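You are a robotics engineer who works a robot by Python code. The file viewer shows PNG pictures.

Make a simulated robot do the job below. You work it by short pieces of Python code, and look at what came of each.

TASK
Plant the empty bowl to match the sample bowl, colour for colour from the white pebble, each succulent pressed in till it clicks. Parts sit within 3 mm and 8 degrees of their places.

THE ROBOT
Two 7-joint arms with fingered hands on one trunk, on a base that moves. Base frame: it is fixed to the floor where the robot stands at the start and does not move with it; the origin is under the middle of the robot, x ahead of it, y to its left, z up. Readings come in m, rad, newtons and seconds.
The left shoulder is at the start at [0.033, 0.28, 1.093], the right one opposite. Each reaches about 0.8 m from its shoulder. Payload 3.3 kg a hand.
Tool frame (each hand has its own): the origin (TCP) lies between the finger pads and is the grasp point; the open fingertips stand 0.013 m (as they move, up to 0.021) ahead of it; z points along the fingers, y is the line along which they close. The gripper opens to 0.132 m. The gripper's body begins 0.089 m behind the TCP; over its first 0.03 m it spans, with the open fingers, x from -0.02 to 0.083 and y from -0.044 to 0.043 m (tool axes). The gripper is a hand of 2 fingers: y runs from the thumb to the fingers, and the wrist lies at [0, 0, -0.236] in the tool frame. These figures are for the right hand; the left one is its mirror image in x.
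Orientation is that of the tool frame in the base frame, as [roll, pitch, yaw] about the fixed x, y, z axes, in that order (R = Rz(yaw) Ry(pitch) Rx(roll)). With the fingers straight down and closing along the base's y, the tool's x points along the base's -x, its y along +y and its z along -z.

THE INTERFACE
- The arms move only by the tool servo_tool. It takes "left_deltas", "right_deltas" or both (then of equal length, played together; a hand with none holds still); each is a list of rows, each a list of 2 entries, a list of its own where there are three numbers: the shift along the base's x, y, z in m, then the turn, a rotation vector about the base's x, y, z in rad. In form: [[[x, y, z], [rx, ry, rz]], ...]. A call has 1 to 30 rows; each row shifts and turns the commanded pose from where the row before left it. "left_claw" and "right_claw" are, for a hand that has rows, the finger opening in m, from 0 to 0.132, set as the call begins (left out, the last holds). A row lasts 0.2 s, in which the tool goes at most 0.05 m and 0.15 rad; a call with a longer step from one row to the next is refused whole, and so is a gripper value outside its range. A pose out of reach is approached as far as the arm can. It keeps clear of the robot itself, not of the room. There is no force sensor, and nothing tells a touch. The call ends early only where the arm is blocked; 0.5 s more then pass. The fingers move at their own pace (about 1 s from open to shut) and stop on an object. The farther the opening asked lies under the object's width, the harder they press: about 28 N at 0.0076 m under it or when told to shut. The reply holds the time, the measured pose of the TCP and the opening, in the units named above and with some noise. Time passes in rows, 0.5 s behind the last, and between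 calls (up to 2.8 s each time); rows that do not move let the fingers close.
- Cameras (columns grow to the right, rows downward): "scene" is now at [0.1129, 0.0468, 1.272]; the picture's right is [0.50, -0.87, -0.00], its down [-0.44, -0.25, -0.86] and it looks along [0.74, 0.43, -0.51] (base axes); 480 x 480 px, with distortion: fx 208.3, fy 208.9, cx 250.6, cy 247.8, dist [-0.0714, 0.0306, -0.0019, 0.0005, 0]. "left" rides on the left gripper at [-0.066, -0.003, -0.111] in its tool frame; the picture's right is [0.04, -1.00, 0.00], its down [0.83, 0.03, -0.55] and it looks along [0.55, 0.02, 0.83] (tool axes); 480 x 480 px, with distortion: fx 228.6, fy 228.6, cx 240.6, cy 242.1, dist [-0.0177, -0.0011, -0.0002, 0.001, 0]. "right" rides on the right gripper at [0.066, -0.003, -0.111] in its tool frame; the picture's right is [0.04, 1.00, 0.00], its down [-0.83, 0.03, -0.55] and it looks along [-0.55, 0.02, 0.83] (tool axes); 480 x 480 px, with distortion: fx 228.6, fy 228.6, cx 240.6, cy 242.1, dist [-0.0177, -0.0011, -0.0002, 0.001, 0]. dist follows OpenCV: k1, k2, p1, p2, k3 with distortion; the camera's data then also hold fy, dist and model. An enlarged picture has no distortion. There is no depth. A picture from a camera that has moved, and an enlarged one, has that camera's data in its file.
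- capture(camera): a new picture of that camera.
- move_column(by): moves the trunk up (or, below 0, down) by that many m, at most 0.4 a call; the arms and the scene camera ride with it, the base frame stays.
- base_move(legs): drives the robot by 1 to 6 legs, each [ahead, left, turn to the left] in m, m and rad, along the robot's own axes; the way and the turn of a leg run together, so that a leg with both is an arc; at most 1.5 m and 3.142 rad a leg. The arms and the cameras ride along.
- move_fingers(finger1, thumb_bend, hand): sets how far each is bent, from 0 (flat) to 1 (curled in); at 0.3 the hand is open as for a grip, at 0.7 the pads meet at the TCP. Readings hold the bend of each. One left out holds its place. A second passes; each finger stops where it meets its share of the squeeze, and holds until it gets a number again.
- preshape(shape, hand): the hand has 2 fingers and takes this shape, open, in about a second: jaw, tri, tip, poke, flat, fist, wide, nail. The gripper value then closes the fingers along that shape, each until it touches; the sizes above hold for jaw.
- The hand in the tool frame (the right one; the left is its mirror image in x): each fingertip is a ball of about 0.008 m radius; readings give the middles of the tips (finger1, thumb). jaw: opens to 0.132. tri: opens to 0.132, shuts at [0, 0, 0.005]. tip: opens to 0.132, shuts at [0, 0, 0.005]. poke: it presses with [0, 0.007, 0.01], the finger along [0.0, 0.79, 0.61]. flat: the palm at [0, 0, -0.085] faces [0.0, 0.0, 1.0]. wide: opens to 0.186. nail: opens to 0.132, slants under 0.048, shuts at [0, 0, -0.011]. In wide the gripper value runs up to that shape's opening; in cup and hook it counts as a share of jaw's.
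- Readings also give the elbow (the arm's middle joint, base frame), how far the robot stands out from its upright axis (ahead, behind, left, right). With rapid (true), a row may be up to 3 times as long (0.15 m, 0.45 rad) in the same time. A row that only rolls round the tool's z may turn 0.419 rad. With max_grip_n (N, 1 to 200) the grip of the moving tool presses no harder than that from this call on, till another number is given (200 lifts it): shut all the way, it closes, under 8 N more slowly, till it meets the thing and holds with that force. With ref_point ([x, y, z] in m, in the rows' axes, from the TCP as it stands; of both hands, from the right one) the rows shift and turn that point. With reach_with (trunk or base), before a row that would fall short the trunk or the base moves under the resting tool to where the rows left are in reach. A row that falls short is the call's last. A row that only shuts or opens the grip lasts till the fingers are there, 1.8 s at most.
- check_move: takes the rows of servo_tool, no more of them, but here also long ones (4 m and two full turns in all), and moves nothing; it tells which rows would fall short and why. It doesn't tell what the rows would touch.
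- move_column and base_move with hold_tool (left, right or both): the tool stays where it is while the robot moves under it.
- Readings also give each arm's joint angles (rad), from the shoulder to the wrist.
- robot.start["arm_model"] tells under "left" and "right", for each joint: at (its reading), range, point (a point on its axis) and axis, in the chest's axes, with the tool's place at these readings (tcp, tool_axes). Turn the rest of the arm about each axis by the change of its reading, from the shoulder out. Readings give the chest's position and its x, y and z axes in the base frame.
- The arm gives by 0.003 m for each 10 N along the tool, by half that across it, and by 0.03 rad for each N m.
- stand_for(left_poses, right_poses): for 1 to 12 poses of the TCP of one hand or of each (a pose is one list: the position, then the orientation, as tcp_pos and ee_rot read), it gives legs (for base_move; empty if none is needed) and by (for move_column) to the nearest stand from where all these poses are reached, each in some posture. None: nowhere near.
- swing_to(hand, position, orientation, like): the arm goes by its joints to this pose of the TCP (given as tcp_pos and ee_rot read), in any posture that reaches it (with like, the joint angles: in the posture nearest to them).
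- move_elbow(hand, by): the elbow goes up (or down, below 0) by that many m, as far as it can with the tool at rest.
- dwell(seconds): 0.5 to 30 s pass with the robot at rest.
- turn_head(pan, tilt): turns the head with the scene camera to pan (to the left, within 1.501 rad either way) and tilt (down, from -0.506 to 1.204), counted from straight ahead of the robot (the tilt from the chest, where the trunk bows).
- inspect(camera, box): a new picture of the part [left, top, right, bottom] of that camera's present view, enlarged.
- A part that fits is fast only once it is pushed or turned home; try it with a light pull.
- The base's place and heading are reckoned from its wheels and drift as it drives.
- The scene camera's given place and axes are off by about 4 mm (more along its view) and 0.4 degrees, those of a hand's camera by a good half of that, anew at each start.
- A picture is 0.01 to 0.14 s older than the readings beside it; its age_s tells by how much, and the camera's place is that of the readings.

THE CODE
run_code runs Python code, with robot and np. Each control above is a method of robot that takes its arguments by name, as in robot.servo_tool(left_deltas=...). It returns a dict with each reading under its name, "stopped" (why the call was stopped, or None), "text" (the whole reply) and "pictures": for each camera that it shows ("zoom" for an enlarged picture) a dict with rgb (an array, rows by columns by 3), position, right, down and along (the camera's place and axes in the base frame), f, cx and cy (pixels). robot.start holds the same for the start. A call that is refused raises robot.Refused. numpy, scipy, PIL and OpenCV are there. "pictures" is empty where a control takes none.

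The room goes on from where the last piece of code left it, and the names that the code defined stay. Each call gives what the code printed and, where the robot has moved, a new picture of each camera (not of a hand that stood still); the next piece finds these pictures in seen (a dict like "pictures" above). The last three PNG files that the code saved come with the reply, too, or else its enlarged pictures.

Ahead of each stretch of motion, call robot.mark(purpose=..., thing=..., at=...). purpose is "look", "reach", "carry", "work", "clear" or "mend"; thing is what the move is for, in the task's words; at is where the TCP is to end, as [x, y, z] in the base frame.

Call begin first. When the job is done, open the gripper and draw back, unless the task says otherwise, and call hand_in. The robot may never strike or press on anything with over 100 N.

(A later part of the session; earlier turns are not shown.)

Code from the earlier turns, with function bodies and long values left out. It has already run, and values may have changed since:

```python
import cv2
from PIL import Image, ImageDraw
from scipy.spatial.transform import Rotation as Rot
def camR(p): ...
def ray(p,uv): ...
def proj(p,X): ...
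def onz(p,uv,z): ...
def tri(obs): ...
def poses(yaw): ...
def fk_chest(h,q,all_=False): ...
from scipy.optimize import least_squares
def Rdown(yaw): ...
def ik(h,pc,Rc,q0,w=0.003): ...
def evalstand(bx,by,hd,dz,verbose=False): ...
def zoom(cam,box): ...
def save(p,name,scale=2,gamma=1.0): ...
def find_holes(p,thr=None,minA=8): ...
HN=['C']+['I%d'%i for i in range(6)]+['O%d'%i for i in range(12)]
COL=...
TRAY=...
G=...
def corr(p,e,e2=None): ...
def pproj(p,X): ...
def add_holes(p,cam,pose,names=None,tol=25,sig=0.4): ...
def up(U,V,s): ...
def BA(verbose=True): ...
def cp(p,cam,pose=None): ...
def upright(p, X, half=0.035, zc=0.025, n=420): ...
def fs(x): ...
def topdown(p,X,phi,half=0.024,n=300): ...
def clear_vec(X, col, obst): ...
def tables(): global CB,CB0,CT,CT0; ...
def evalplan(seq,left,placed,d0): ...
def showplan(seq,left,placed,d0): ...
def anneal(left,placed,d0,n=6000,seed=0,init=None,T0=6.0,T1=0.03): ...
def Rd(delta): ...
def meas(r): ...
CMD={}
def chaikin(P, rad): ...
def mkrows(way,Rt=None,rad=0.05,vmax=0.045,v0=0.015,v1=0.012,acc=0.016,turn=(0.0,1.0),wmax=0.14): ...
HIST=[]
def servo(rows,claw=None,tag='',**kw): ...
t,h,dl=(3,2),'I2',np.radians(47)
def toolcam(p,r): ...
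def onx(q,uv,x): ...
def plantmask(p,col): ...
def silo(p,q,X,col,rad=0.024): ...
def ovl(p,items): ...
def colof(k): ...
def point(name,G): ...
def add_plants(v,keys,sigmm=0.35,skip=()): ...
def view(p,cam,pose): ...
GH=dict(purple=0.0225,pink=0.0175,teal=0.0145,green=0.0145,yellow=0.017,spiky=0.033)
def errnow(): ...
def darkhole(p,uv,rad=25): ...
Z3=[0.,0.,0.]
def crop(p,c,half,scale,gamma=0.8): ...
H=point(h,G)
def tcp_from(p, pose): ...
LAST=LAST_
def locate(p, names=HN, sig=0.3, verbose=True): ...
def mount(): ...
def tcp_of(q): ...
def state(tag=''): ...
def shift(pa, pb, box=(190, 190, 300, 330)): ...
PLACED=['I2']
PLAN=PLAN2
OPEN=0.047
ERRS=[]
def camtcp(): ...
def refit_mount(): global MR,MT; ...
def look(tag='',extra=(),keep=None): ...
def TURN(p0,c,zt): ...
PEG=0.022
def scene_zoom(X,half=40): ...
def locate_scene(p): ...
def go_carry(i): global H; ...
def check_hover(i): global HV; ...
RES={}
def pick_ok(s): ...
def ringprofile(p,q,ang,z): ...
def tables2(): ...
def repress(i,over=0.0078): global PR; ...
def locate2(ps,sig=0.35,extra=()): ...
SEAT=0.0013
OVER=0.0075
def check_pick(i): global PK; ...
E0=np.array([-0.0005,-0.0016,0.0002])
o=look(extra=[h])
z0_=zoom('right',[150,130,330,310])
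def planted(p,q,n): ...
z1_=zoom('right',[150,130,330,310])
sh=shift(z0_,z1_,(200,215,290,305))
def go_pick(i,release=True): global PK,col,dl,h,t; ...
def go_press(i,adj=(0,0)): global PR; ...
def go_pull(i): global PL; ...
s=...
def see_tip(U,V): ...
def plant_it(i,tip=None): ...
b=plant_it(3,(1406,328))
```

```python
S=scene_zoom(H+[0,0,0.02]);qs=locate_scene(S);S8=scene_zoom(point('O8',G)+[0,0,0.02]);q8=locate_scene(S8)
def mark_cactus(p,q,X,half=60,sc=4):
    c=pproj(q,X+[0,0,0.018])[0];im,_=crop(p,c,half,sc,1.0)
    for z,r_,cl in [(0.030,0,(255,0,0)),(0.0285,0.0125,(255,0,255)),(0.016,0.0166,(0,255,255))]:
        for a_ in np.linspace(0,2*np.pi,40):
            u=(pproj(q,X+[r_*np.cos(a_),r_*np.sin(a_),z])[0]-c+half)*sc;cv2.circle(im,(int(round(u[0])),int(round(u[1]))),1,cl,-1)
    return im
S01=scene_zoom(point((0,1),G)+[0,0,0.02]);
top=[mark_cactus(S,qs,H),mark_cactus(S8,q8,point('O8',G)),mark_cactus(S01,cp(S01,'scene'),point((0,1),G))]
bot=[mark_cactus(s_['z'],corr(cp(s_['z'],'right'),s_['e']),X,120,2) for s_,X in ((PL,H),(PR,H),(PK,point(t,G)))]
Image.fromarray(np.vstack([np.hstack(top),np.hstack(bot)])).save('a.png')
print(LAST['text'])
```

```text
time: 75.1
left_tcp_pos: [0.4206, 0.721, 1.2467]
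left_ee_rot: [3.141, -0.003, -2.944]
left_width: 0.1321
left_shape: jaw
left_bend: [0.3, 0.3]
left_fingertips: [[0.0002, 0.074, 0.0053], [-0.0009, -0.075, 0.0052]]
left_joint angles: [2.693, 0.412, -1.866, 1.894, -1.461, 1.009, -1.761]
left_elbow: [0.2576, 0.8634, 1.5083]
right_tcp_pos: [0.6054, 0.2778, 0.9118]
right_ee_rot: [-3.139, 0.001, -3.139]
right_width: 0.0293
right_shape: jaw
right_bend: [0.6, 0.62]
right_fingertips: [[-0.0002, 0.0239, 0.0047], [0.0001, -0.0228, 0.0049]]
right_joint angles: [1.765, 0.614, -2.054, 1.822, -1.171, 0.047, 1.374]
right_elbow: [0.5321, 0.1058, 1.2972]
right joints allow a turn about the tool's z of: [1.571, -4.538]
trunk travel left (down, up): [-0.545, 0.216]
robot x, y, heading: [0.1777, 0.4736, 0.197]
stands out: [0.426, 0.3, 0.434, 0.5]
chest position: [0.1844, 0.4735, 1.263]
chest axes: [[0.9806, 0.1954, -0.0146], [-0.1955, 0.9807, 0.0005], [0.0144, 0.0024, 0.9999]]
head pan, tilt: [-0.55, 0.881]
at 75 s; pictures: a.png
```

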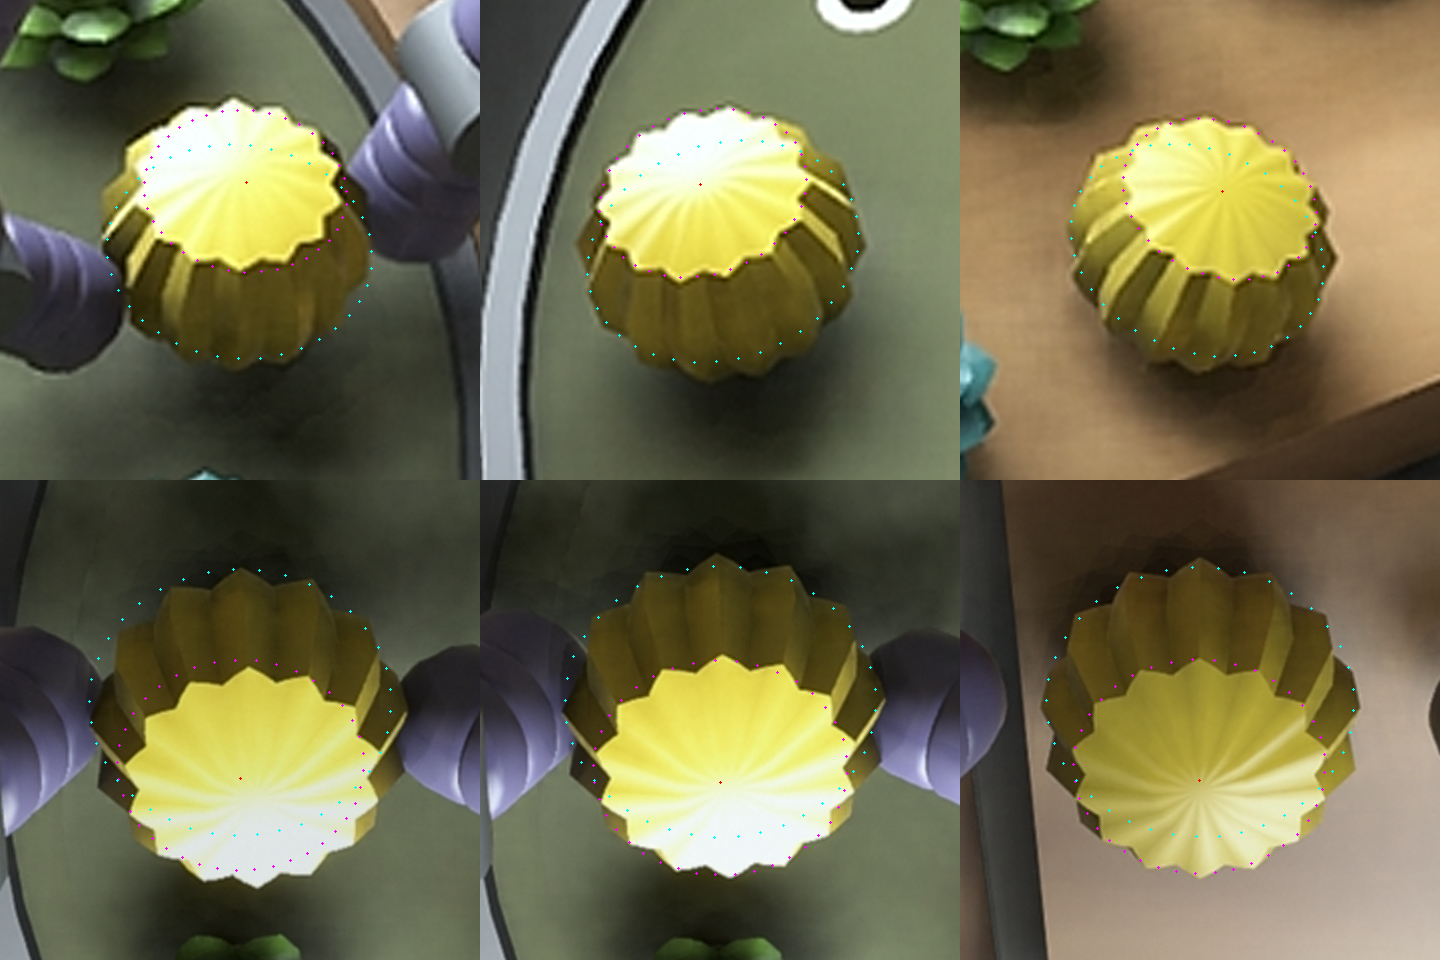

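```python
def go_pull(i):
    global PL
    a=PR;d=a['tp'][2]+0.0035-CMD['p'][2]
    robot.mark(purpose='work',thing=col+' succulent',at=[float(v) for v in a['tp']+[0,0,0.003]])
    servo([[Z3,Z3],[Z3,Z3]],claw=0.0,max_grip_n=2,tag='ease %s'%h)
    a2=look(extra=[h]);a2['z']=zoom('right',[150,130,330,310]);print('   eased: hand moved',np.round(a['tR'].inv().apply(a2['tp']-a['tp'])*1000,1),'shift',shift(a['z'],a2['z'],(200,215,290,305)))
    servo([[[0,0,float(d*0.35)],Z3],[[0,0,float(d*0.35)],Z3],[[0,0,float(d*0.3)],Z3]],tag='pull %s'%h)
    return check_pull(i)
def check_pull(i):
    global PL
    a=PR
    b=look(extra=[h]);b['z']=zoom('right',[150,130,330,310]);b['sh']=shift(a['z'],b['z'],(200,215,290,305));PL=b
    mv=a['tR'].inv().apply(b['tp']-a['tp']);k=dict(yellow=2.75,spiky=3.2).get(col,2.45)
    b['rose']=-mv[2]+(b['sh'][1]-4.0*mv[0]*1000)/k/1000
    print('   n',b['n'],'hand moved (tool)',np.round(mv*1000,1),'tcp-cmd %.1f  plant rose %.1f'%((b['tp'][2]-CMD['p'][2])*1000,b['rose']*1000),'shift',b['sh'])
    RES[h]=(a['plant'],b['rose'],b['tp'][2]-CMD['p'][2],b['sh'][1])
    S=scene_zoom(H+[0,0,0.02]);qs=locate_scene(S);im,_=crop(S,pproj(qs,H+[0,0,0.02])[0],100,2.4)
    Image.fromarray(np.hstack([a['z']['rgb'],b['z']['rgb'],im])).save('b.png')
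    return b
def repress(i):
    global PR
    seat=PL['tp'][2]-PL['rose'];z=CMD['p'][2]
    robot.mark(purpose='mend',thing=col+' succulent',at=[float(PL['tp'][0]),float(PL['tp'][1]),float(seat)])
    zs=np.array([z,z,seat+0.012,seat+0.024,seat+0.024,seat+0.016,seat+0.008,seat+0.002,seat-0.004,seat-OVER,seat-OVER,seat-OVER,seat-0.0022])
    rows=[[[0.,0.,float(d)],Z3] for k,d in enumerate(np.diff(zs))]
    servo(rows,claw=0.0,max_grip_n=20,tag='repress %s'%h)
    a=look(extra=[h]);a['z']=zoom('right',[150,130,330,310]);a['sh']=shift(PL['z'],a['z'],(200,215,290,305));PR=a
    a['plant']=a['tp'][2]+a['sh'][1]/2500-seat;a['seat']=seat
    print('   n',a['n'],'tcp above seat %.1f  tcp-cmd %.1f  plant above seat %.1f'%((a['tp'][2]-seat)*1000,(a['tp'][2]-CMD['p'][2])*1000,a['plant']*1000),'shift',a['sh'])
    return a
a=repress(3)
if abs(a['plant'])<0.002: b=go_pull(3)
Image.fromarray(np.hstack([mark_cactus(s_['z'],corr(cp(s_['z'],'right'),s_['e']),H,120,2) for s_ in (PR,PL)])).save('a.png')
```

```text
repress O2 t=77.7 n=12 cmd [0.6052 0.2794 0.9074] err mm [-0.8 -0.7  0.9] mrad [ 0. -1.  2.] w 30.5 tips [[-0.3, 21.7, 4.6], [-0.1, -21.6, 3.7]] 
   n 7 tcp above seat -1.0  tcp-cmd 1.2  plant above seat 0.8 shift [-5.51  4.4   0.96]
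ease O2 t=78.6 n=2 cmd [0.6052 0.2794 0.9074] err mm [-1.  -1.4  1.6] mrad [ 0. -1.  2.] w 29.0 tips [[0.0, 23.1, 5.3], [0.0, -23.2, 4.5]] 
   eased: hand moved [ 0.2  0.3 -0.5] shift [-2.   -0.31  0.98]
pull O2 t=79.5 n=3 cmd [0.6052 0.2794 0.9121] err mm [-1.8 -0.5 -0.7] mrad [ 0. -1.  2.] w 28.8 tips [[0.7, 23.4, 4.9], [-0.8, -24.0, 5.6]] 
   n 10 hand moved (tool) [ 0.3 -0.  -2.9] tcp-cmd -0.6  plant rose 0.4 shift [-0.05 -5.81  0.97]
at 80 s; pictures: scene, b.png, a.png
```

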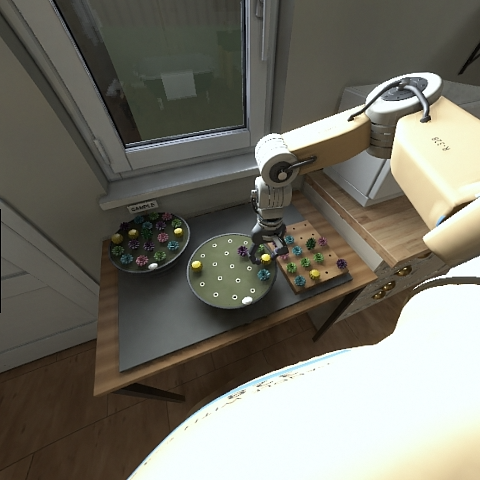

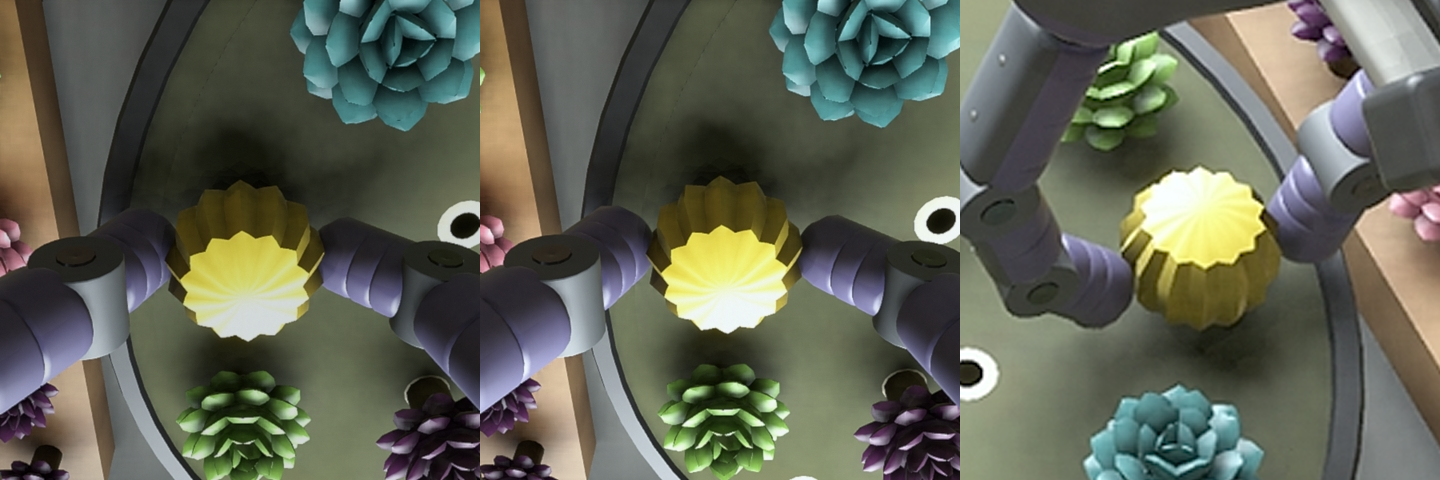

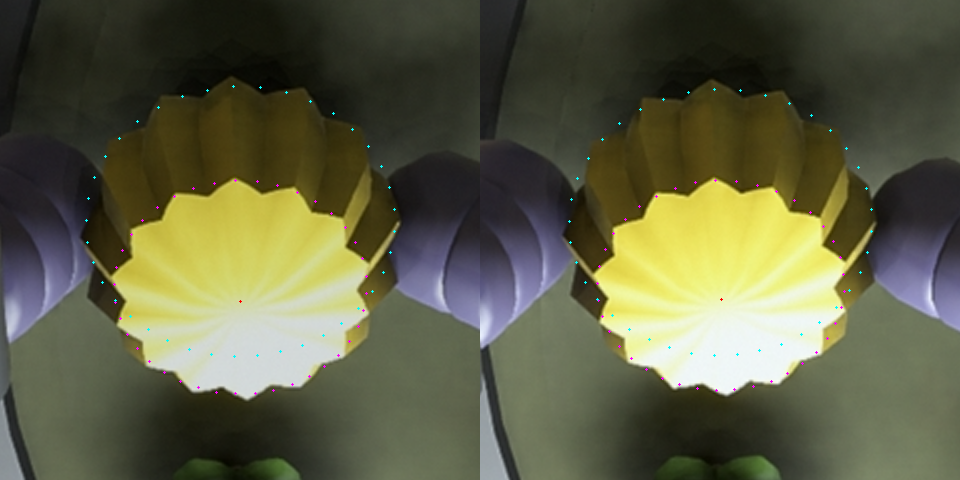

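```python
def go_pull(i):
    a=PR;d=a['tp'][2]+0.0033-CMD['p'][2]
    robot.mark(purpose='work',thing=col+' succulent',at=[float(v) for v in a['tp']+[0,0,0.003]])
    servo([[Z3,Z3]]*3+[[[0,0,float(d*0.35)],Z3],[[0,0,float(d*0.35)],Z3],[[0,0,float(d*0.3)],Z3]],claw=0.0,max_grip_n=1.5,tag='pull %s'%h)
    return check_pull(i)
E0=np.array([-0.0008,-0.001,-0.0002])
s=go_pick(4)
if s and pick_ok(s): s=go_carry(4)
```

```text
open t=80.5 n=1 cmd [0.6052 0.2794 0.9121] err mm [-1.4 -0.1 -0.9] mrad [ 0. -1.  2.] w 47.3 tips [[0.2, 31.1, 4.9], [0.3, -32.6, 5.7]] 
reach (2, 0) pink t=84.6 n=17 cmd [0.639  0.1975 0.8579] err mm [-0.4  0.3 -0.3] mrad [-0.  1.  3.] w 47.2 tips [[0.2, 31.1, 4.9], [0.7, -32.2, 4.5]] 
   n 3 tcp-target [1.2 0.3 0.2] tcp-cmd [ 0.4 -0.7 -0. ] head in tool [1.3 0.5 5.2] own outline off [ 0.1 -0.7] r 16.2 tilt mrad [-1.  1.  4.] q [1.686, 0.744, -2.19, 1.599, -1.019, 0.058, 0.169]
carry I1 t=87.9 n=10 cmd [0.6056 0.3321 0.9425] err mm [-0.8 -1.6  1.4] mrad [-0.  1.  3.] w 28.9 tips [[0.0, 22.4, 4.8], [0.2, -21.0, 3.8]] 
   n 7 shift px [2.68 2.33 0.92] peg in tool [ 1.1  1.1 39.7] tips mid y 0.7 peg end-hole [ 0.6 -1.8 14.7] tcp-cmd [ 0.1 -1.5  0.7]
at 88 s; pictures: scene, right, a.png
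```

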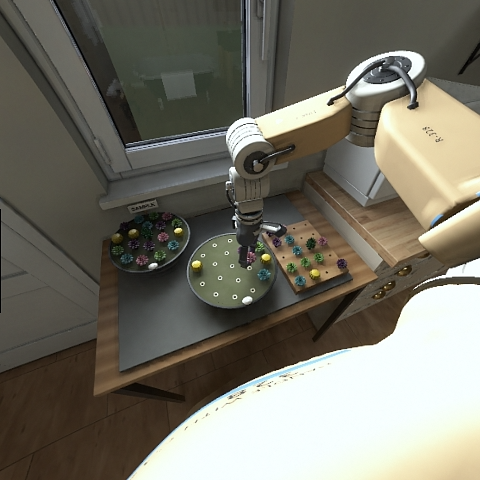

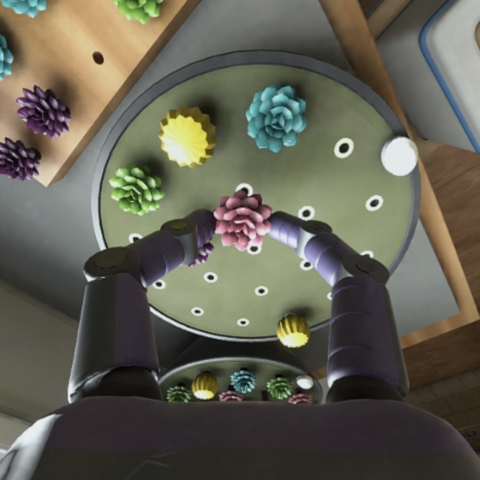

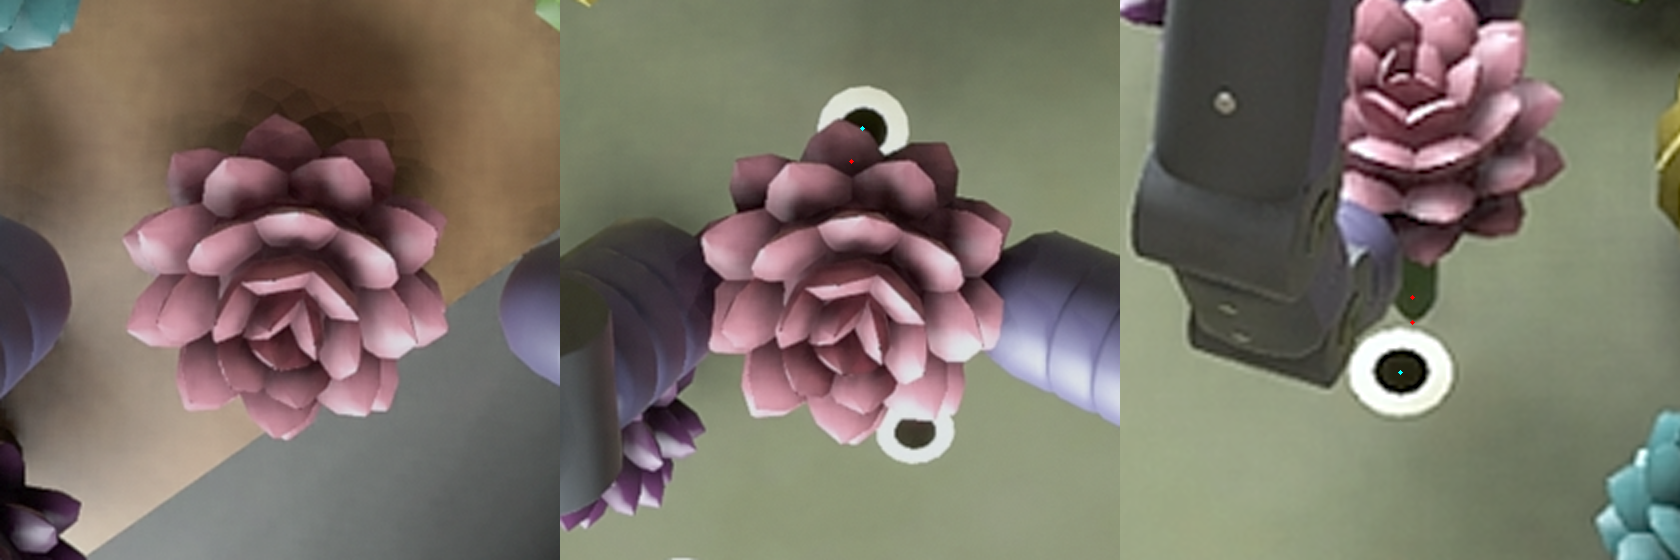

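```python
def held(b): return b is not None and b['rose']<0.0011 and b['sh'][1]<-3.0
def cycle(i,tip=None):
    b=plant_it(i,tip)
    if not held(b): print('NOT HELD');return
    if i+1>=len(PLAN): return
    s=go_pick(i+1)
    if pick_ok(s): go_carry(i+1)
    else: print('PICK OFF')
cycle(4,(1414,320))
```

```text
peg corrected by [ 0.1 -0.3  0.1] peg end-hole [ 0.8 -2.1 14.7]
press I1 t=90.1 n=9 cmd [0.6051 0.3336 0.9079] err mm [-1.2 -0.7  1.6] mrad [-1. -4.  2.] w 29.1 tips [[-0.3, 20.8, 3.9], [-0.6, -22.3, 4.8]] 
   n 8 tcp above seat -0.5  tcp-cmd 1.7  plant above seat -0.3 shift [-2.07  0.4   0.97] foot-hole xy [-0.1  0.2]
pull I1 t=91.4 n=6 cmd [0.6051 0.3336 0.9129] err mm [-2.2 -0.4 -0.9] mrad [ 1. -1.  2.] w 29.1 tips [[0.4, 22.4, 6.4], [-1.0, -24.7, 4.4]] 
   n 8 hand moved (tool) [ 0.2  0.7 -2.5] tcp-cmd -0.8  plant rose -0.2 shift [-2.32 -5.77  0.95]
open t=93.2 n=1 cmd [0.6051 0.3336 0.9129] err mm [-0.6  0.9  0.6] mrad [ 1. -1.  2.] w 46.7 tips [[-0.3, 31.4, 4.5], [-0.2, -32.5, 4.6]] 
reach (3, 1) teal t=96.5 n=11 cmd [0.695  0.1474 0.8554] err mm [-1.8  0.9 -1.2] mrad [ 2. -1.  2.] w 46.8 tips [[-0.3, 31.4, 4.5], [-0.2, -32.5, 4.6]] 
   n 1 tcp-target [-0.6  0.8  0.4] tcp-cmd [-1.4 -0.2  0.2] head in tool [ 0.6 -0.9  5.4] own outline off [-0.5 -0.4] r 16.7 tilt mrad [-2.  1.  4.] q [1.634, 0.707, -2.196, 1.222, -1.016, 0.225, -0.113]
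carry I3 t=100.5 n=12 cmd [0.6828 0.3803 0.9402] err mm [-0.4 -0.2  2. ] mrad [ 1. -1.  2.] w 29.4 tips [[-0.1, 22.3, 5.2], [0.0, -20.9, 3.7]] 
   n 9 shift px [14.08  2.32  0.83] peg in tool [ 0.3  2.2 37.4] tips mid y 0.7 peg end-hole [-0.7 -0.2 15.5] tcp-cmd [-0.4 -0.7  1.5]
at 101 s; pictures: scene, right, b.png, a.png
```

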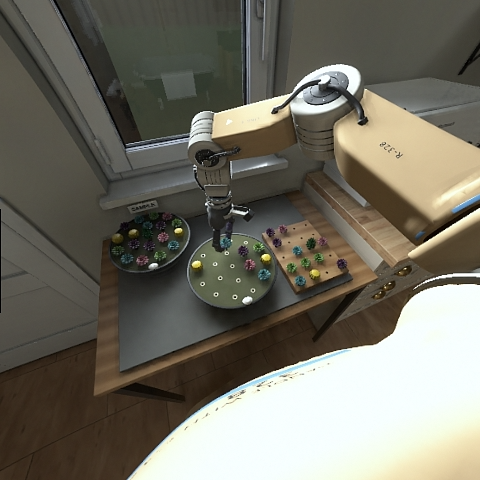

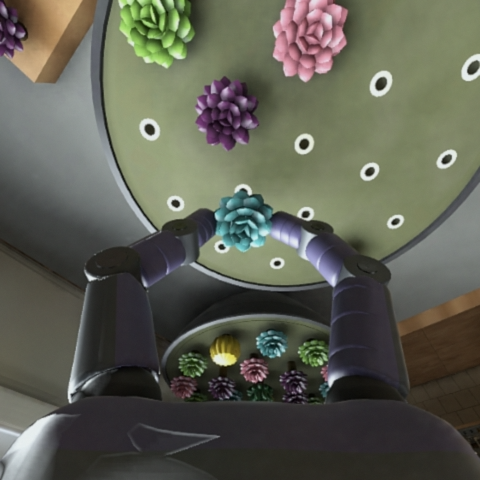

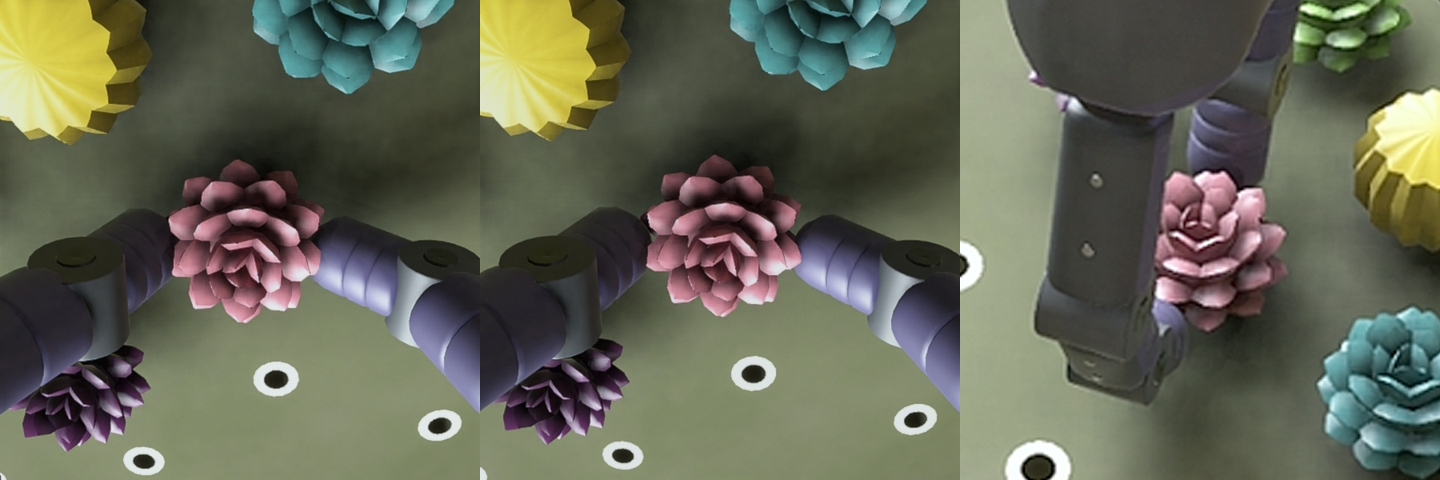

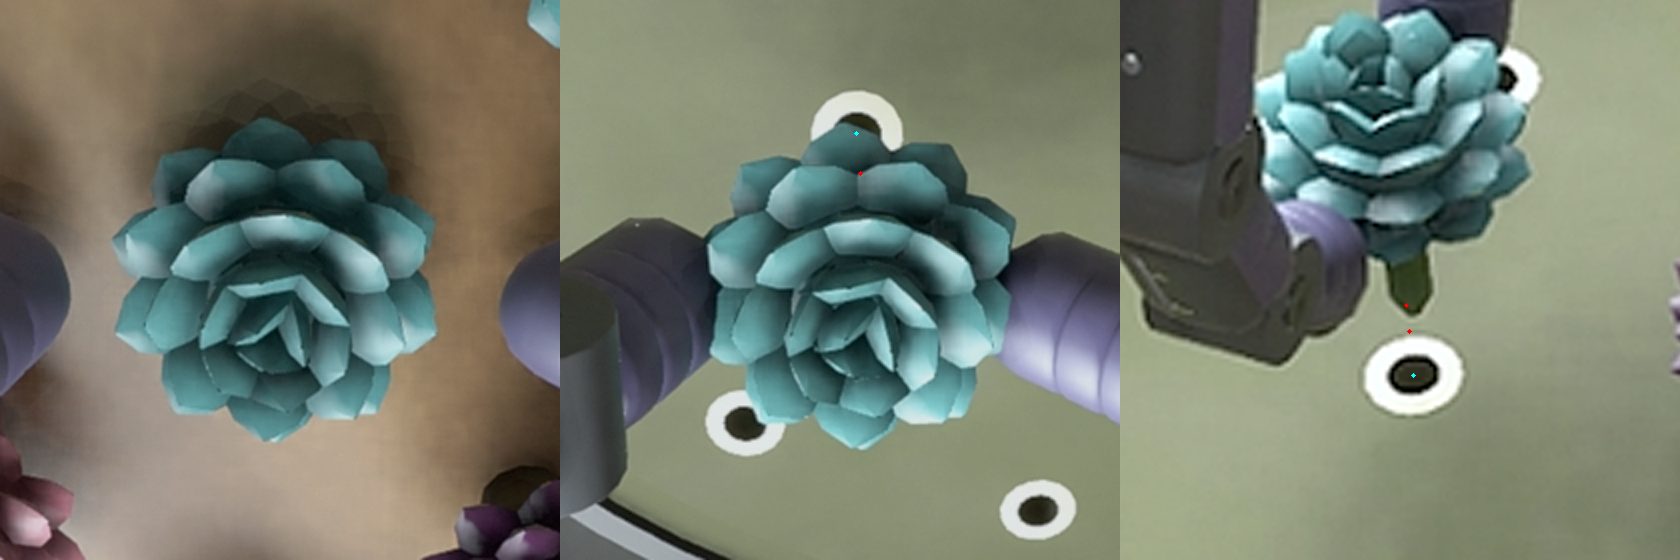

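```python
AIM=np.array([0.0,0.0009,0.0])
def go_pick(i,release=True):
    global t,h,dl,col,PK
    p0=CMD['p'].copy();zt=0.985 if 'C' in PLACED+[h] else 0.965
    if release:
        robot.mark(purpose='clear',thing=col+' succulent',at=[float(v) for v in meas(LAST)[0]])
        servo([[Z3,Z3]],claw=OPEN,tag='open');PLACED.append(h)
    t,h,dl=PLAN[i];col=TRAY[t];X=point(t,G);tgt=X+[0,0,GH[col]+0.005]-Rd(dl).apply(AIM)
    eR=Rot.from_rotvec([0.001,0.0,0.001]);c=tgt-E0
    rows=mkrows([[p0[0],p0[1],zt+0.005],[c[0],c[1],zt-0.005],c],eR.inv()*Rd(dl),rad=[(0.030,0.06),(0.07,0.045)],v0=0.014,v1=0.007,acc=0.013,turn=TURN(p0,c,zt))
    ck=robot.check_move(right_deltas=rows)['text']
    if 'every row is in reach' not in ck: print(ck);raise RuntimeError('reach')
    robot.mark(purpose='reach',thing=col+' succulent',at=[float(v) for v in tgt])
    r=servo(rows,tag='reach %s %s'%(t,col))
    return check_pick(i)
def pick_ok(s):
    e=s['in_tool']*1000;return abs(e[0])<2.2 and -1.2<e[1]<3.2 and abs(e[2]-5)<2.5
import inspect as _i
def check_hover(i):
    global HV
    s=look(keep='hv%d_%d'%(i,len(HIST)));s['z']=zoom('right',[150,130,330,310]);HV=s
    sh=shift(PK['z'],s['z'],(200,215,290,305));s['sh']=sh
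    mmpx=0.128/s['z']['f'];ft=np.array(LAST['right_fingertips'])
    hx=PK['in_tool'][0]-sh[1]*mmpx*0.5;dy=sh[0]*mmpx;hy=PK['in_tool'][1]+np.clip(dy,-0.0008,0.0008)+0.25*(dy-np.clip(dy,-0.0008,0.0008))
    s['z0']=PK['in_tool'][2]+GH[col]
    s['pegtool']=np.array([hx,hy,s['z0']+PEG-0.0055])
    s['peg']=s['tp']+s['tR'].apply(s['pegtool'])
    ERRS.append(('hover',h,dl,s['tp']-CMD['p']))
    print('   n',s['n'],'shift px',sh,'peg in tool',np.round(s['pegtool']*1000,1),'tips mid y',round(ft[:,1].mean()*1000,1),'peg end-hole',np.round((s['peg']-H)*1000,1),'tcp-cmd',np.round((s['tp']-CMD['p'])*1000,1))
    S=scene_zoom(H+[0,0,0.02]);qs=locate_scene(S);s['S']=S;s['qs']=qs
    c=pproj(qs,H+[0,0,0.02])[0];im,g=crop(S,c,70,4);s['g']=g
    for X,cl in [(s['peg'],(255,0,0)),(s['peg']-[0,0,0.0055],(255,0,0)),(H,(0,255,255))]:
        u=(pproj(qs,X)[0]-c+70)*4;cv2.circle(im,(int(round(u[0])),int(round(u[1]))),2,cl,-1)
    a=cv2.resize((255*(PK['z']['rgb']/255.)**0.8).astype(np.uint8)[100:380,100:380],(560,560),interpolation=cv2.INTER_CUBIC)
    b=cv2.resize((255*(s['z']['rgb']/255.)**0.8).astype(np.uint8)[100:380,100:380],(560,560),interpolation=cv2.INTER_CUBIC)
    qz=corr(cp(s['z'],'right'),s['e'])
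    for X,cl in [(s['peg'],(255,0,0)),(H,(0,255,255))]:
        u=(pproj(qz,X)[0]-100+0.25)*2;cv2.circle(b,(int(round(u[0])),int(round(u[1]))),2,cl,-1)
    Image.fromarray(np.hstack([a,b,im])).save('a.png')
    return s
E0=np.array([-0.0006,-0.0007,0.0]);E1=np.array([-0.0007,0.0,0.001])
cycle(5,(1412,317))
```

```text
peg corrected by [ 1.4 -0.8  0.6] peg end-hole [ 0.8 -1.  16.1]
press I3 t=102.6 n=9 cmd [0.6821 0.3809 0.9054] err mm [-0.5  0.4  0.1] mrad [ 1. -1.  2.] w 30.7 tips [[-0.6, 21.0, 3.8], [0.0, -20.9, 3.7]] 
   n 7 tcp above seat -1.8  tcp-cmd 0.4  plant above seat -0.4 shift [-4.94  3.04  0.96] foot-hole xy [0.7 0.4]
pull I3 t=104.1 n=6 cmd [0.6821 0.3809 0.9091] err mm [-0.9 -0.  -0.2] mrad [ 1. -1.  2.] w 30.2 tips [[0.7, 21.9, 4.9], [0.9, -23.1, 4.4]] 
   n 7 hand moved (tool) [ 0.4  0.5 -2.3] tcp-cmd -1.0  plant rose -0.1 shift [-2.64 -4.27  0.95]
open t=105.1 n=1 cmd [0.6821 0.3809 0.9091] err mm [-0.   1.   0.6] mrad [ 1. -1.  2.] w 47.4 tips [[0.1, 30.9, 5.2], [0.6, -31.9, 5.8]] 
reach (1, 1) green t=109.8 n=19 cmd [0.5875 0.1437 0.8552] err mm [ 0.6 -2.7  0.1] mrad [ 1. -1.  0.] w 47.4 tips [[0.1, 30.9, 5.2], [0.6, -31.9, 5.8]] 
   n 1 tcp-target [2.3 0.3 1.2] tcp-cmd [ 1.  -1.1  1.2] head in tool [-1.8  2.6  6.2] own outline off [-1.3 -0.6] r 16.5 tilt mrad [-1. -0. -1.] q [1.672, 1.004, -2.161, 1.817, -1.058, -0.075, -1.379]
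carry O0 t=113.9 n=12 cmd [0.5335 0.3483 0.941 ] err mm [ 0.   1.6 -1.5] mrad [ 1. -1.  0.] w 28.6 tips [[0.7, 21.6, 4.9], [-0.1, -20.6, 3.6]] 
   n 4 shift px [-10.09   1.75   0.84] peg in tool [-1.9  1.5 37.7] tips mid y 0.5 peg end-hole [ 1.4  0.7 13.9] tcp-cmd [ 1.3  1.  -0.6]
at 114 s; pictures: scene, right, b.png, a.png
```

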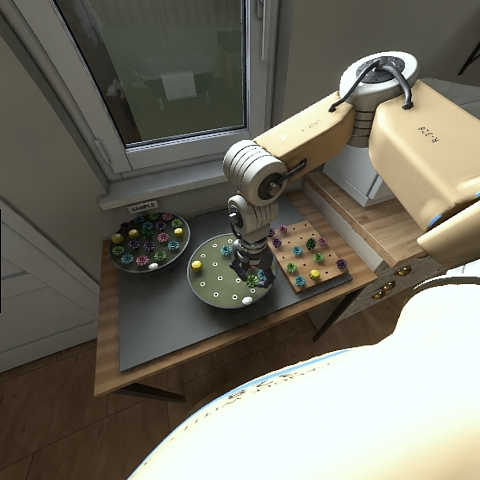

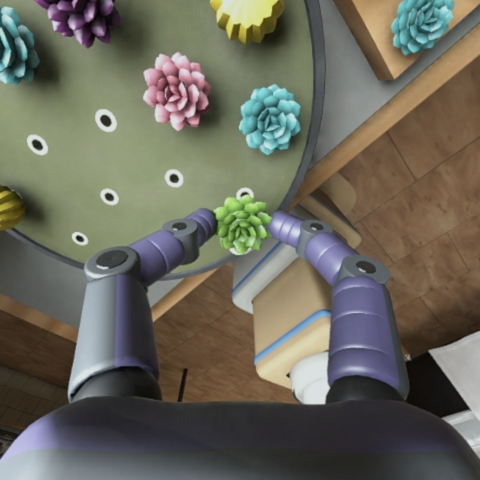

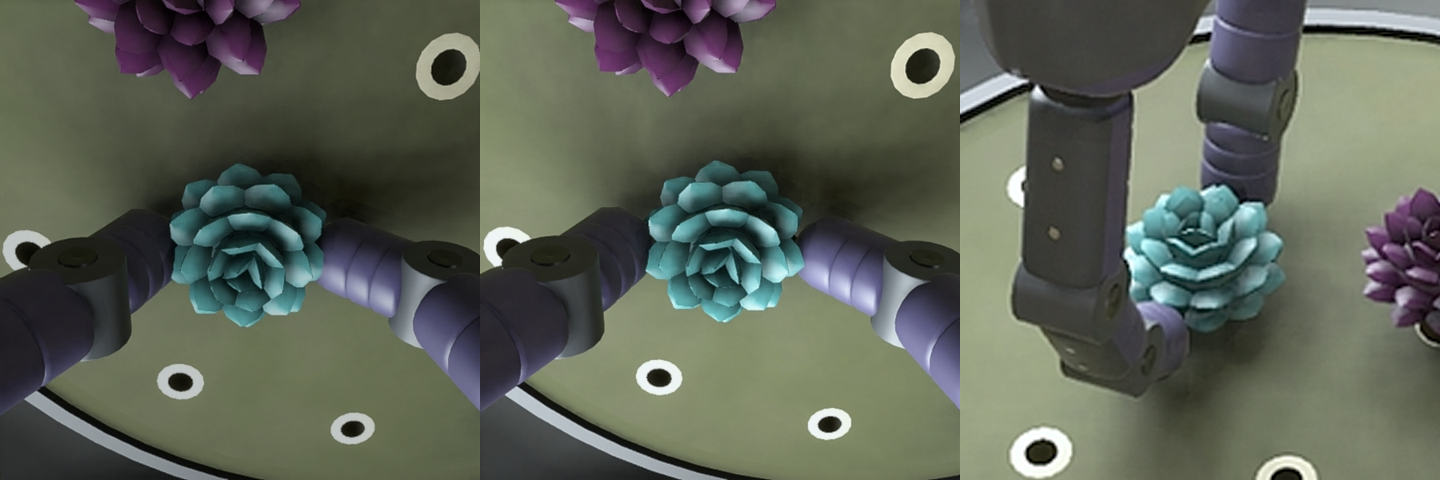

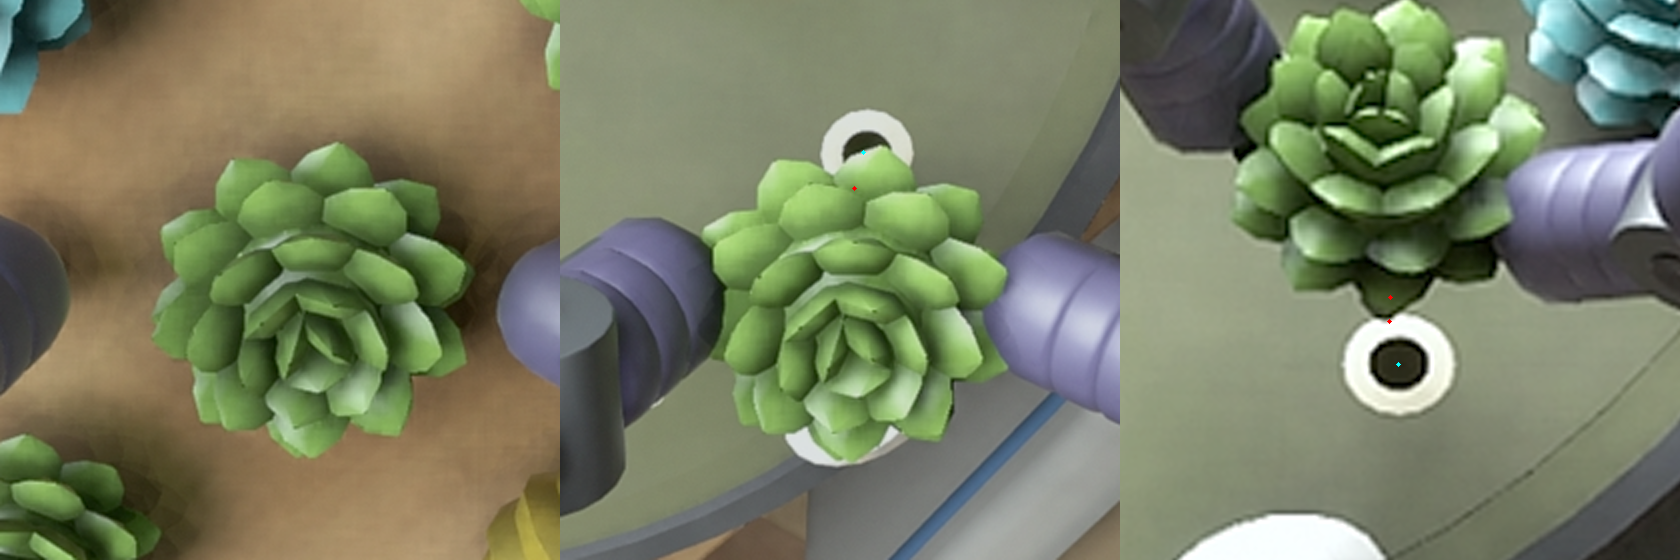

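```python
cycle(6,(1386,319))
```

```text
peg corrected by [0.3 0.3 0. ] peg end-hole [ 1.7  0.9 13.9]
press O0 t=116.0 n=9 cmd [0.5325 0.3476 0.9065] err mm [-1.2 -0.6  1.3] mrad [-1.  0.  0.] w 29.4 tips [[0.7, 21.6, 4.9], [-0.1, -20.6, 3.6]] 
   n 4 tcp above seat -1.1  tcp-cmd 1.1  plant above seat -0.6 shift [2.5  1.25 0.96] foot-hole xy [0.1 0.2]
pull O0 t=117.6 n=6 cmd [0.5325 0.3476 0.9108] err mm [ 0.6 -1.3 -0.4] mrad [-1.  0.  0.] w 27.9 tips [[0.3, 24.5, 6.8], [-0.5, -23.3, 4.6]] 
   n 4 hand moved (tool) [ 1.1  0.1 -3.8] tcp-cmd 0.5  plant rose 0.3 shift [-0.3  -4.13  0.91]
open t=118.8 n=1 cmd [0.5325 0.3476 0.9108] err mm [1.  0.2 0.9] mrad [ 1. -1.  0.] w 48.4 tips [[0.5, 31.2, 4.6], [-0.1, -30.6, 4.2]] 
reach (2, 1) teal t=122.4 n=12 cmd [0.6417 0.1451 0.8552] err mm [-1.7  0.3 -0.4] mrad [3. 6. 3.] w 47.6 tips [[-0.3, 31.4, 5.4], [-0.1, -30.6, 4.2]] 
   n 2 tcp-target [1.6 0.3 0.1] tcp-cmd [ 0.1 -0.4  0.1] head in tool [0.7 1.9 5.1] own outline off [-0.5 -0.6] r 16.4 tilt mrad [0. 1. 1.] q [1.656, 0.869, -2.166, 1.539, -1.033, 0.065, -0.702]
carry O10 t=127.0 n=14 cmd [0.5552 0.4489 0.9399] err mm [-0.1 -1.1  1. ] mrad [3. 4. 3.] w 29.8 tips [[0.0, 21.1, 3.9], [0.4, -21.7, 4.3]] 
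   n 5 shift px [-8.71 -3.98  0.67] peg in tool [ 1.1  0.8 36.6] tips mid y -0.3 peg end-hole [ 2.4 -1.1 13.9] tcp-cmd [ 1.7 -0.7 -0.6]
at 127 s; pictures: scene, right, b.png, a.png
```

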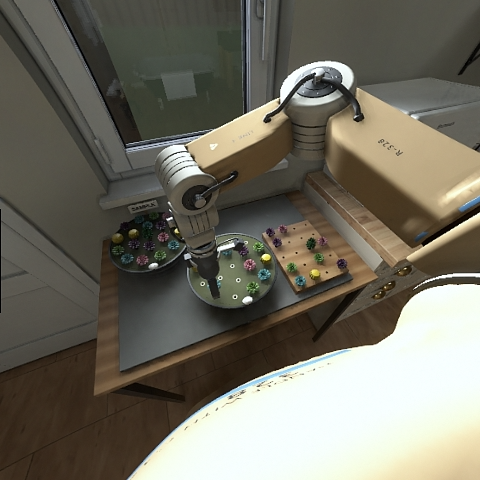

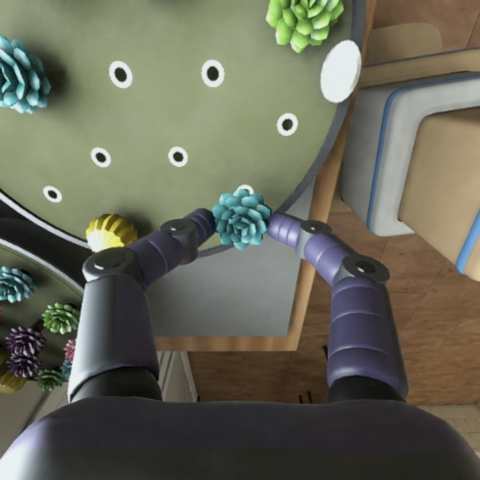

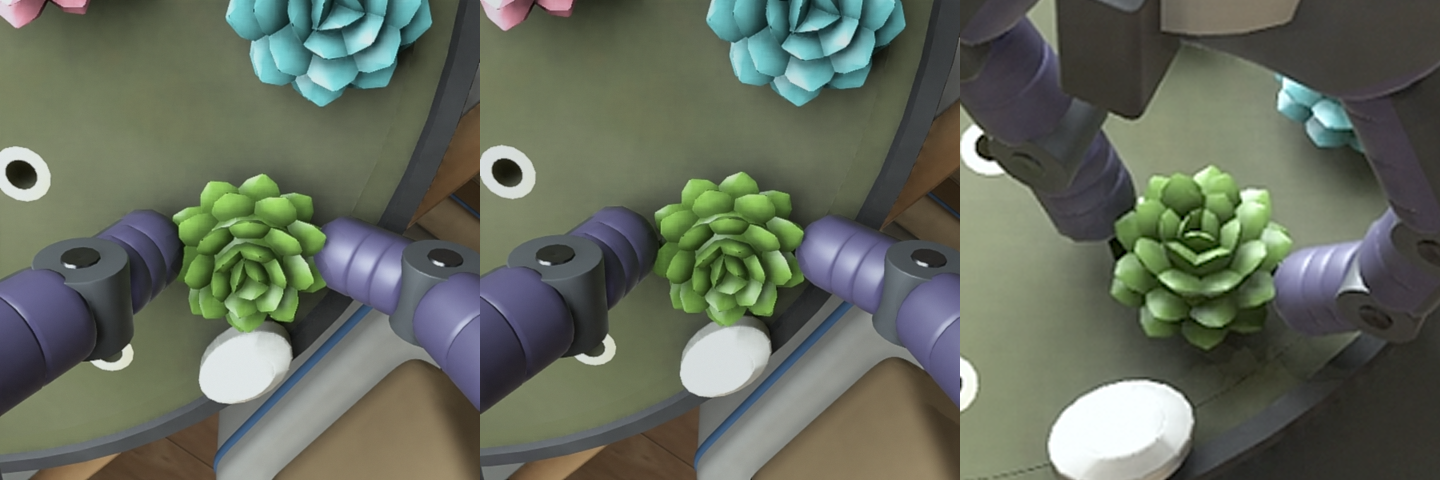

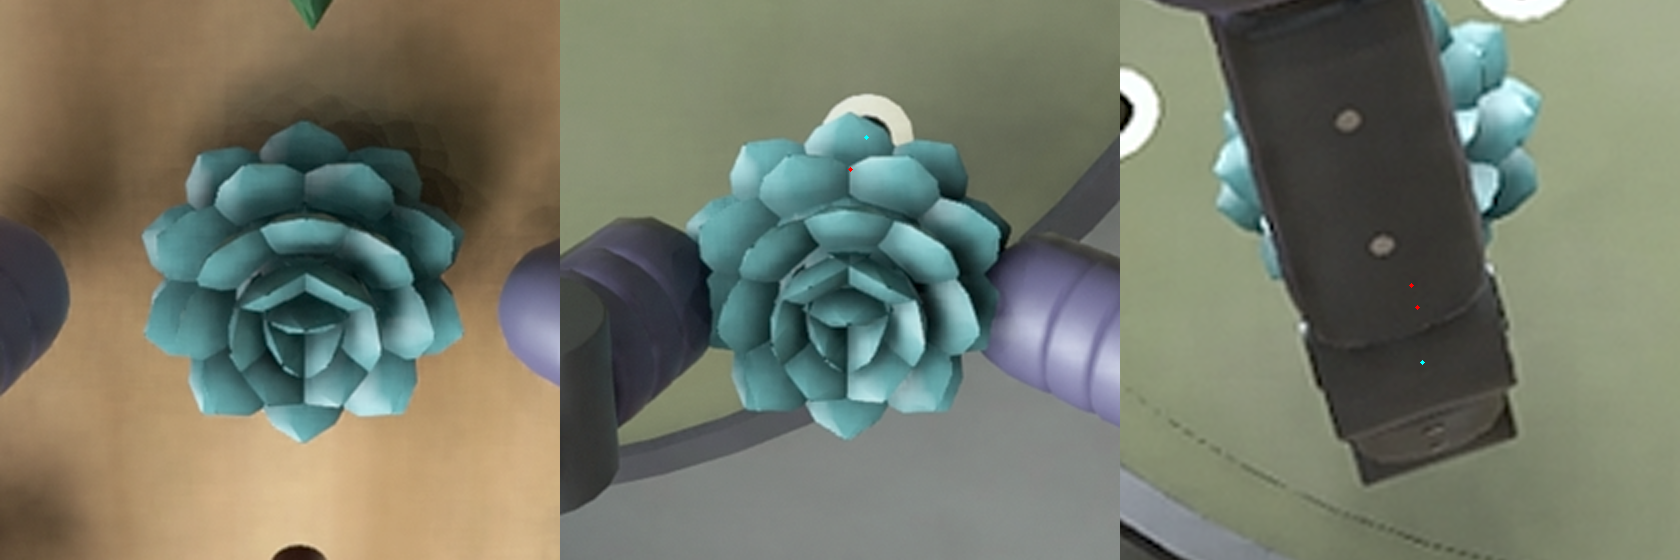

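```python
def left_view():
    s=HV;Lc=robot.capture(camera='left')['pictures']['left'];uv=proj(Lc,H+[0,0,0.02])[0];print(uv)
    x0=np.clip(uv[0]-45,0,390);y0=np.clip(uv[1]-45,0,390)
    p=zoom('left',[x0,y0,x0+90,y0+90]);q=cp(p,'left');hs_=find_holes(p);d=[]
    for n in HN:
        if n in PLACED or not len(hs_): continue
        u=pproj(q,point(n,G))[0];k=np.linalg.norm(hs_[:,:2]-u,axis=1)
        if k.min()<12: d.append(hs_[k.argmin(),:2]-u)
    if d: q['cx']+=np.mean(d,0)[0];q['cy']+=np.mean(d,0)[1]
    print('holes',len(d),np.round(d,1).tolist())
    c=pproj(q,H+[0,0,0.02])[0];im,g=crop(p,c,70,4);s['gl']=g;s['ql']=q
    for X,cl in [(s['peg'],(255,0,0)),(s['peg']-[0,0,0.0055],(255,0,0)),(H,(0,255,255))]:
        u=(pproj(q,X)[0]-c+70)*4;cv2.circle(im,(int(round(u[0])),int(round(u[1]))),2,cl,-1)
    Image.fromarray(im).save('c.png')
left_view()
```

```text
[422.0468  76.9281]
holes 3 [[-4.2, 4.2], [-2.9, 4.0], [-2.9, 3.0]]
at 127 s; pictures: c.png
```

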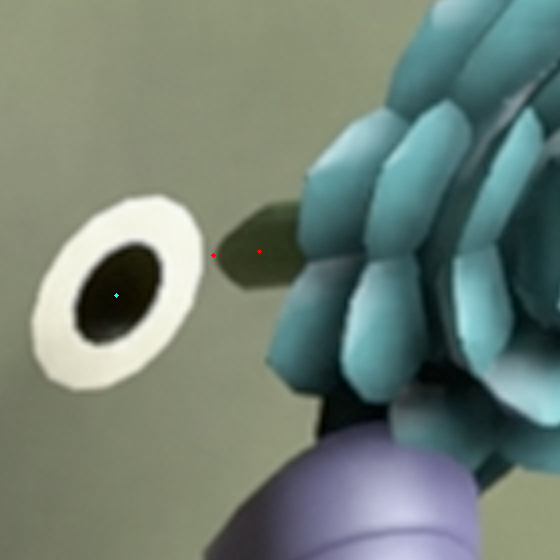

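```python
def fit_err(verbose=True):
    global EC
    A=[];Y=[];Z=[]
    for kind,k,d,e in ERRS:
        Rm=Rd(d).as_matrix()[:2,:2];pk=float(kind=='pick')
        A+=list(np.c_[np.eye(2)*pk,np.eye(2)*(1-pk),Rm]);Y+=list(e[:2])
        if verbose: print(kind,k,round(np.degrees(d)),np.round(e*1000,1))
    A=np.array(A);EC=np.linalg.solve(A.T@A+0.3*np.eye(6),A.T@np.array(Y));print(np.round(EC*1000,2),'rms',np.std(A@EC-Y)*1000)
def set_err(d):
    global E0,E1
    Rm=Rd(d).as_matrix()[:2,:2]
    E0=np.r_[EC[:2]+Rm@EC[4:],0.0];E1=np.r_[EC[2:4]+Rm@EC[4:],0.0007]
fit_err()
def cycle(i,tip=None):
    b=plant_it(i,tip)
    if not held(b): print('NOT HELD');return
    nxt(i)
def nxt(i):
    if i+1>=len(PLAN): return
    fit_err(False);set_err(PLAN[i+1][2])
    s=go_pick(i+1)
    if pick_ok(s): go_carry(i+1)
    else: print('PICK OFF')
AIM=np.array([0,0.0007,0])
cycle(7)
```

```text
pick (1, 3) 45 [-0.2 -0.6  0.4]
hover O8 45 [-0.1  0.2  0.9]
pick (0, 2) 50 [-0.7 -1.7 -0.9]
hover O3 50 [-0.8  1.4  0.2]
pick (4, 2) 85 [-0.3 -2.8 -0.2]
hover O1 85 [-1.4  1.   4. ]
pick (3, 3) 0 [-1.7 -0.1 -1. ]
hover O2 0 [-2.   0.6  0.9]
pick (2, 0) 50 [ 0.4 -0.7 -0. ]
hover I1 50 [ 0.1 -1.5  0.7]
pick (3, 1) 50 [-1.4 -0.2  0.2]
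hover I3 50 [-0.4 -0.7  1.5]
pick (1, 1) 135 [ 1.  -1.1  1.2]
hover O0 135 [ 1.3  1.  -0.6]
pick (2, 1) 90 [ 0.1 -0.4  0.1]
hover O10 90 [ 1.7 -0.7 -0.6]
[-0.16  0.04  0.    1.1   1.18 -0.36] rms 0.7930405790519596
press O10 t=129.2 n=9 cmd [0.5537 0.4497 0.9054] err mm [-2.2 -0.1  2.2] mrad [3. 4. 3.] w 30.0 tips [[0.0, 21.1, 3.9], [-0.2, -20.3, 3.5]] 
   n 5 tcp above seat -0.7  tcp-cmd 1.5  plant above seat -0.2 shift [2.14 1.11 0.97] foot-hole xy [-0.2  0.5]
pull O10 t=130.9 n=6 cmd [0.5537 0.4497 0.9102] err mm [ 0.  -0.7  0.1] mrad [3. 4. 1.] w 29.8 tips [[-0.2, 24.1, 5.5], [0.3, -22.9, 5.9]] 
   n 5 hand moved (tool) [ 1.1 -0.3 -3.2] tcp-cmd -0.1  plant rose 0.4 shift [ 0.86 -2.66  0.91]
NOT HELD
at 131 s; pictures: scene, right, b.png
```

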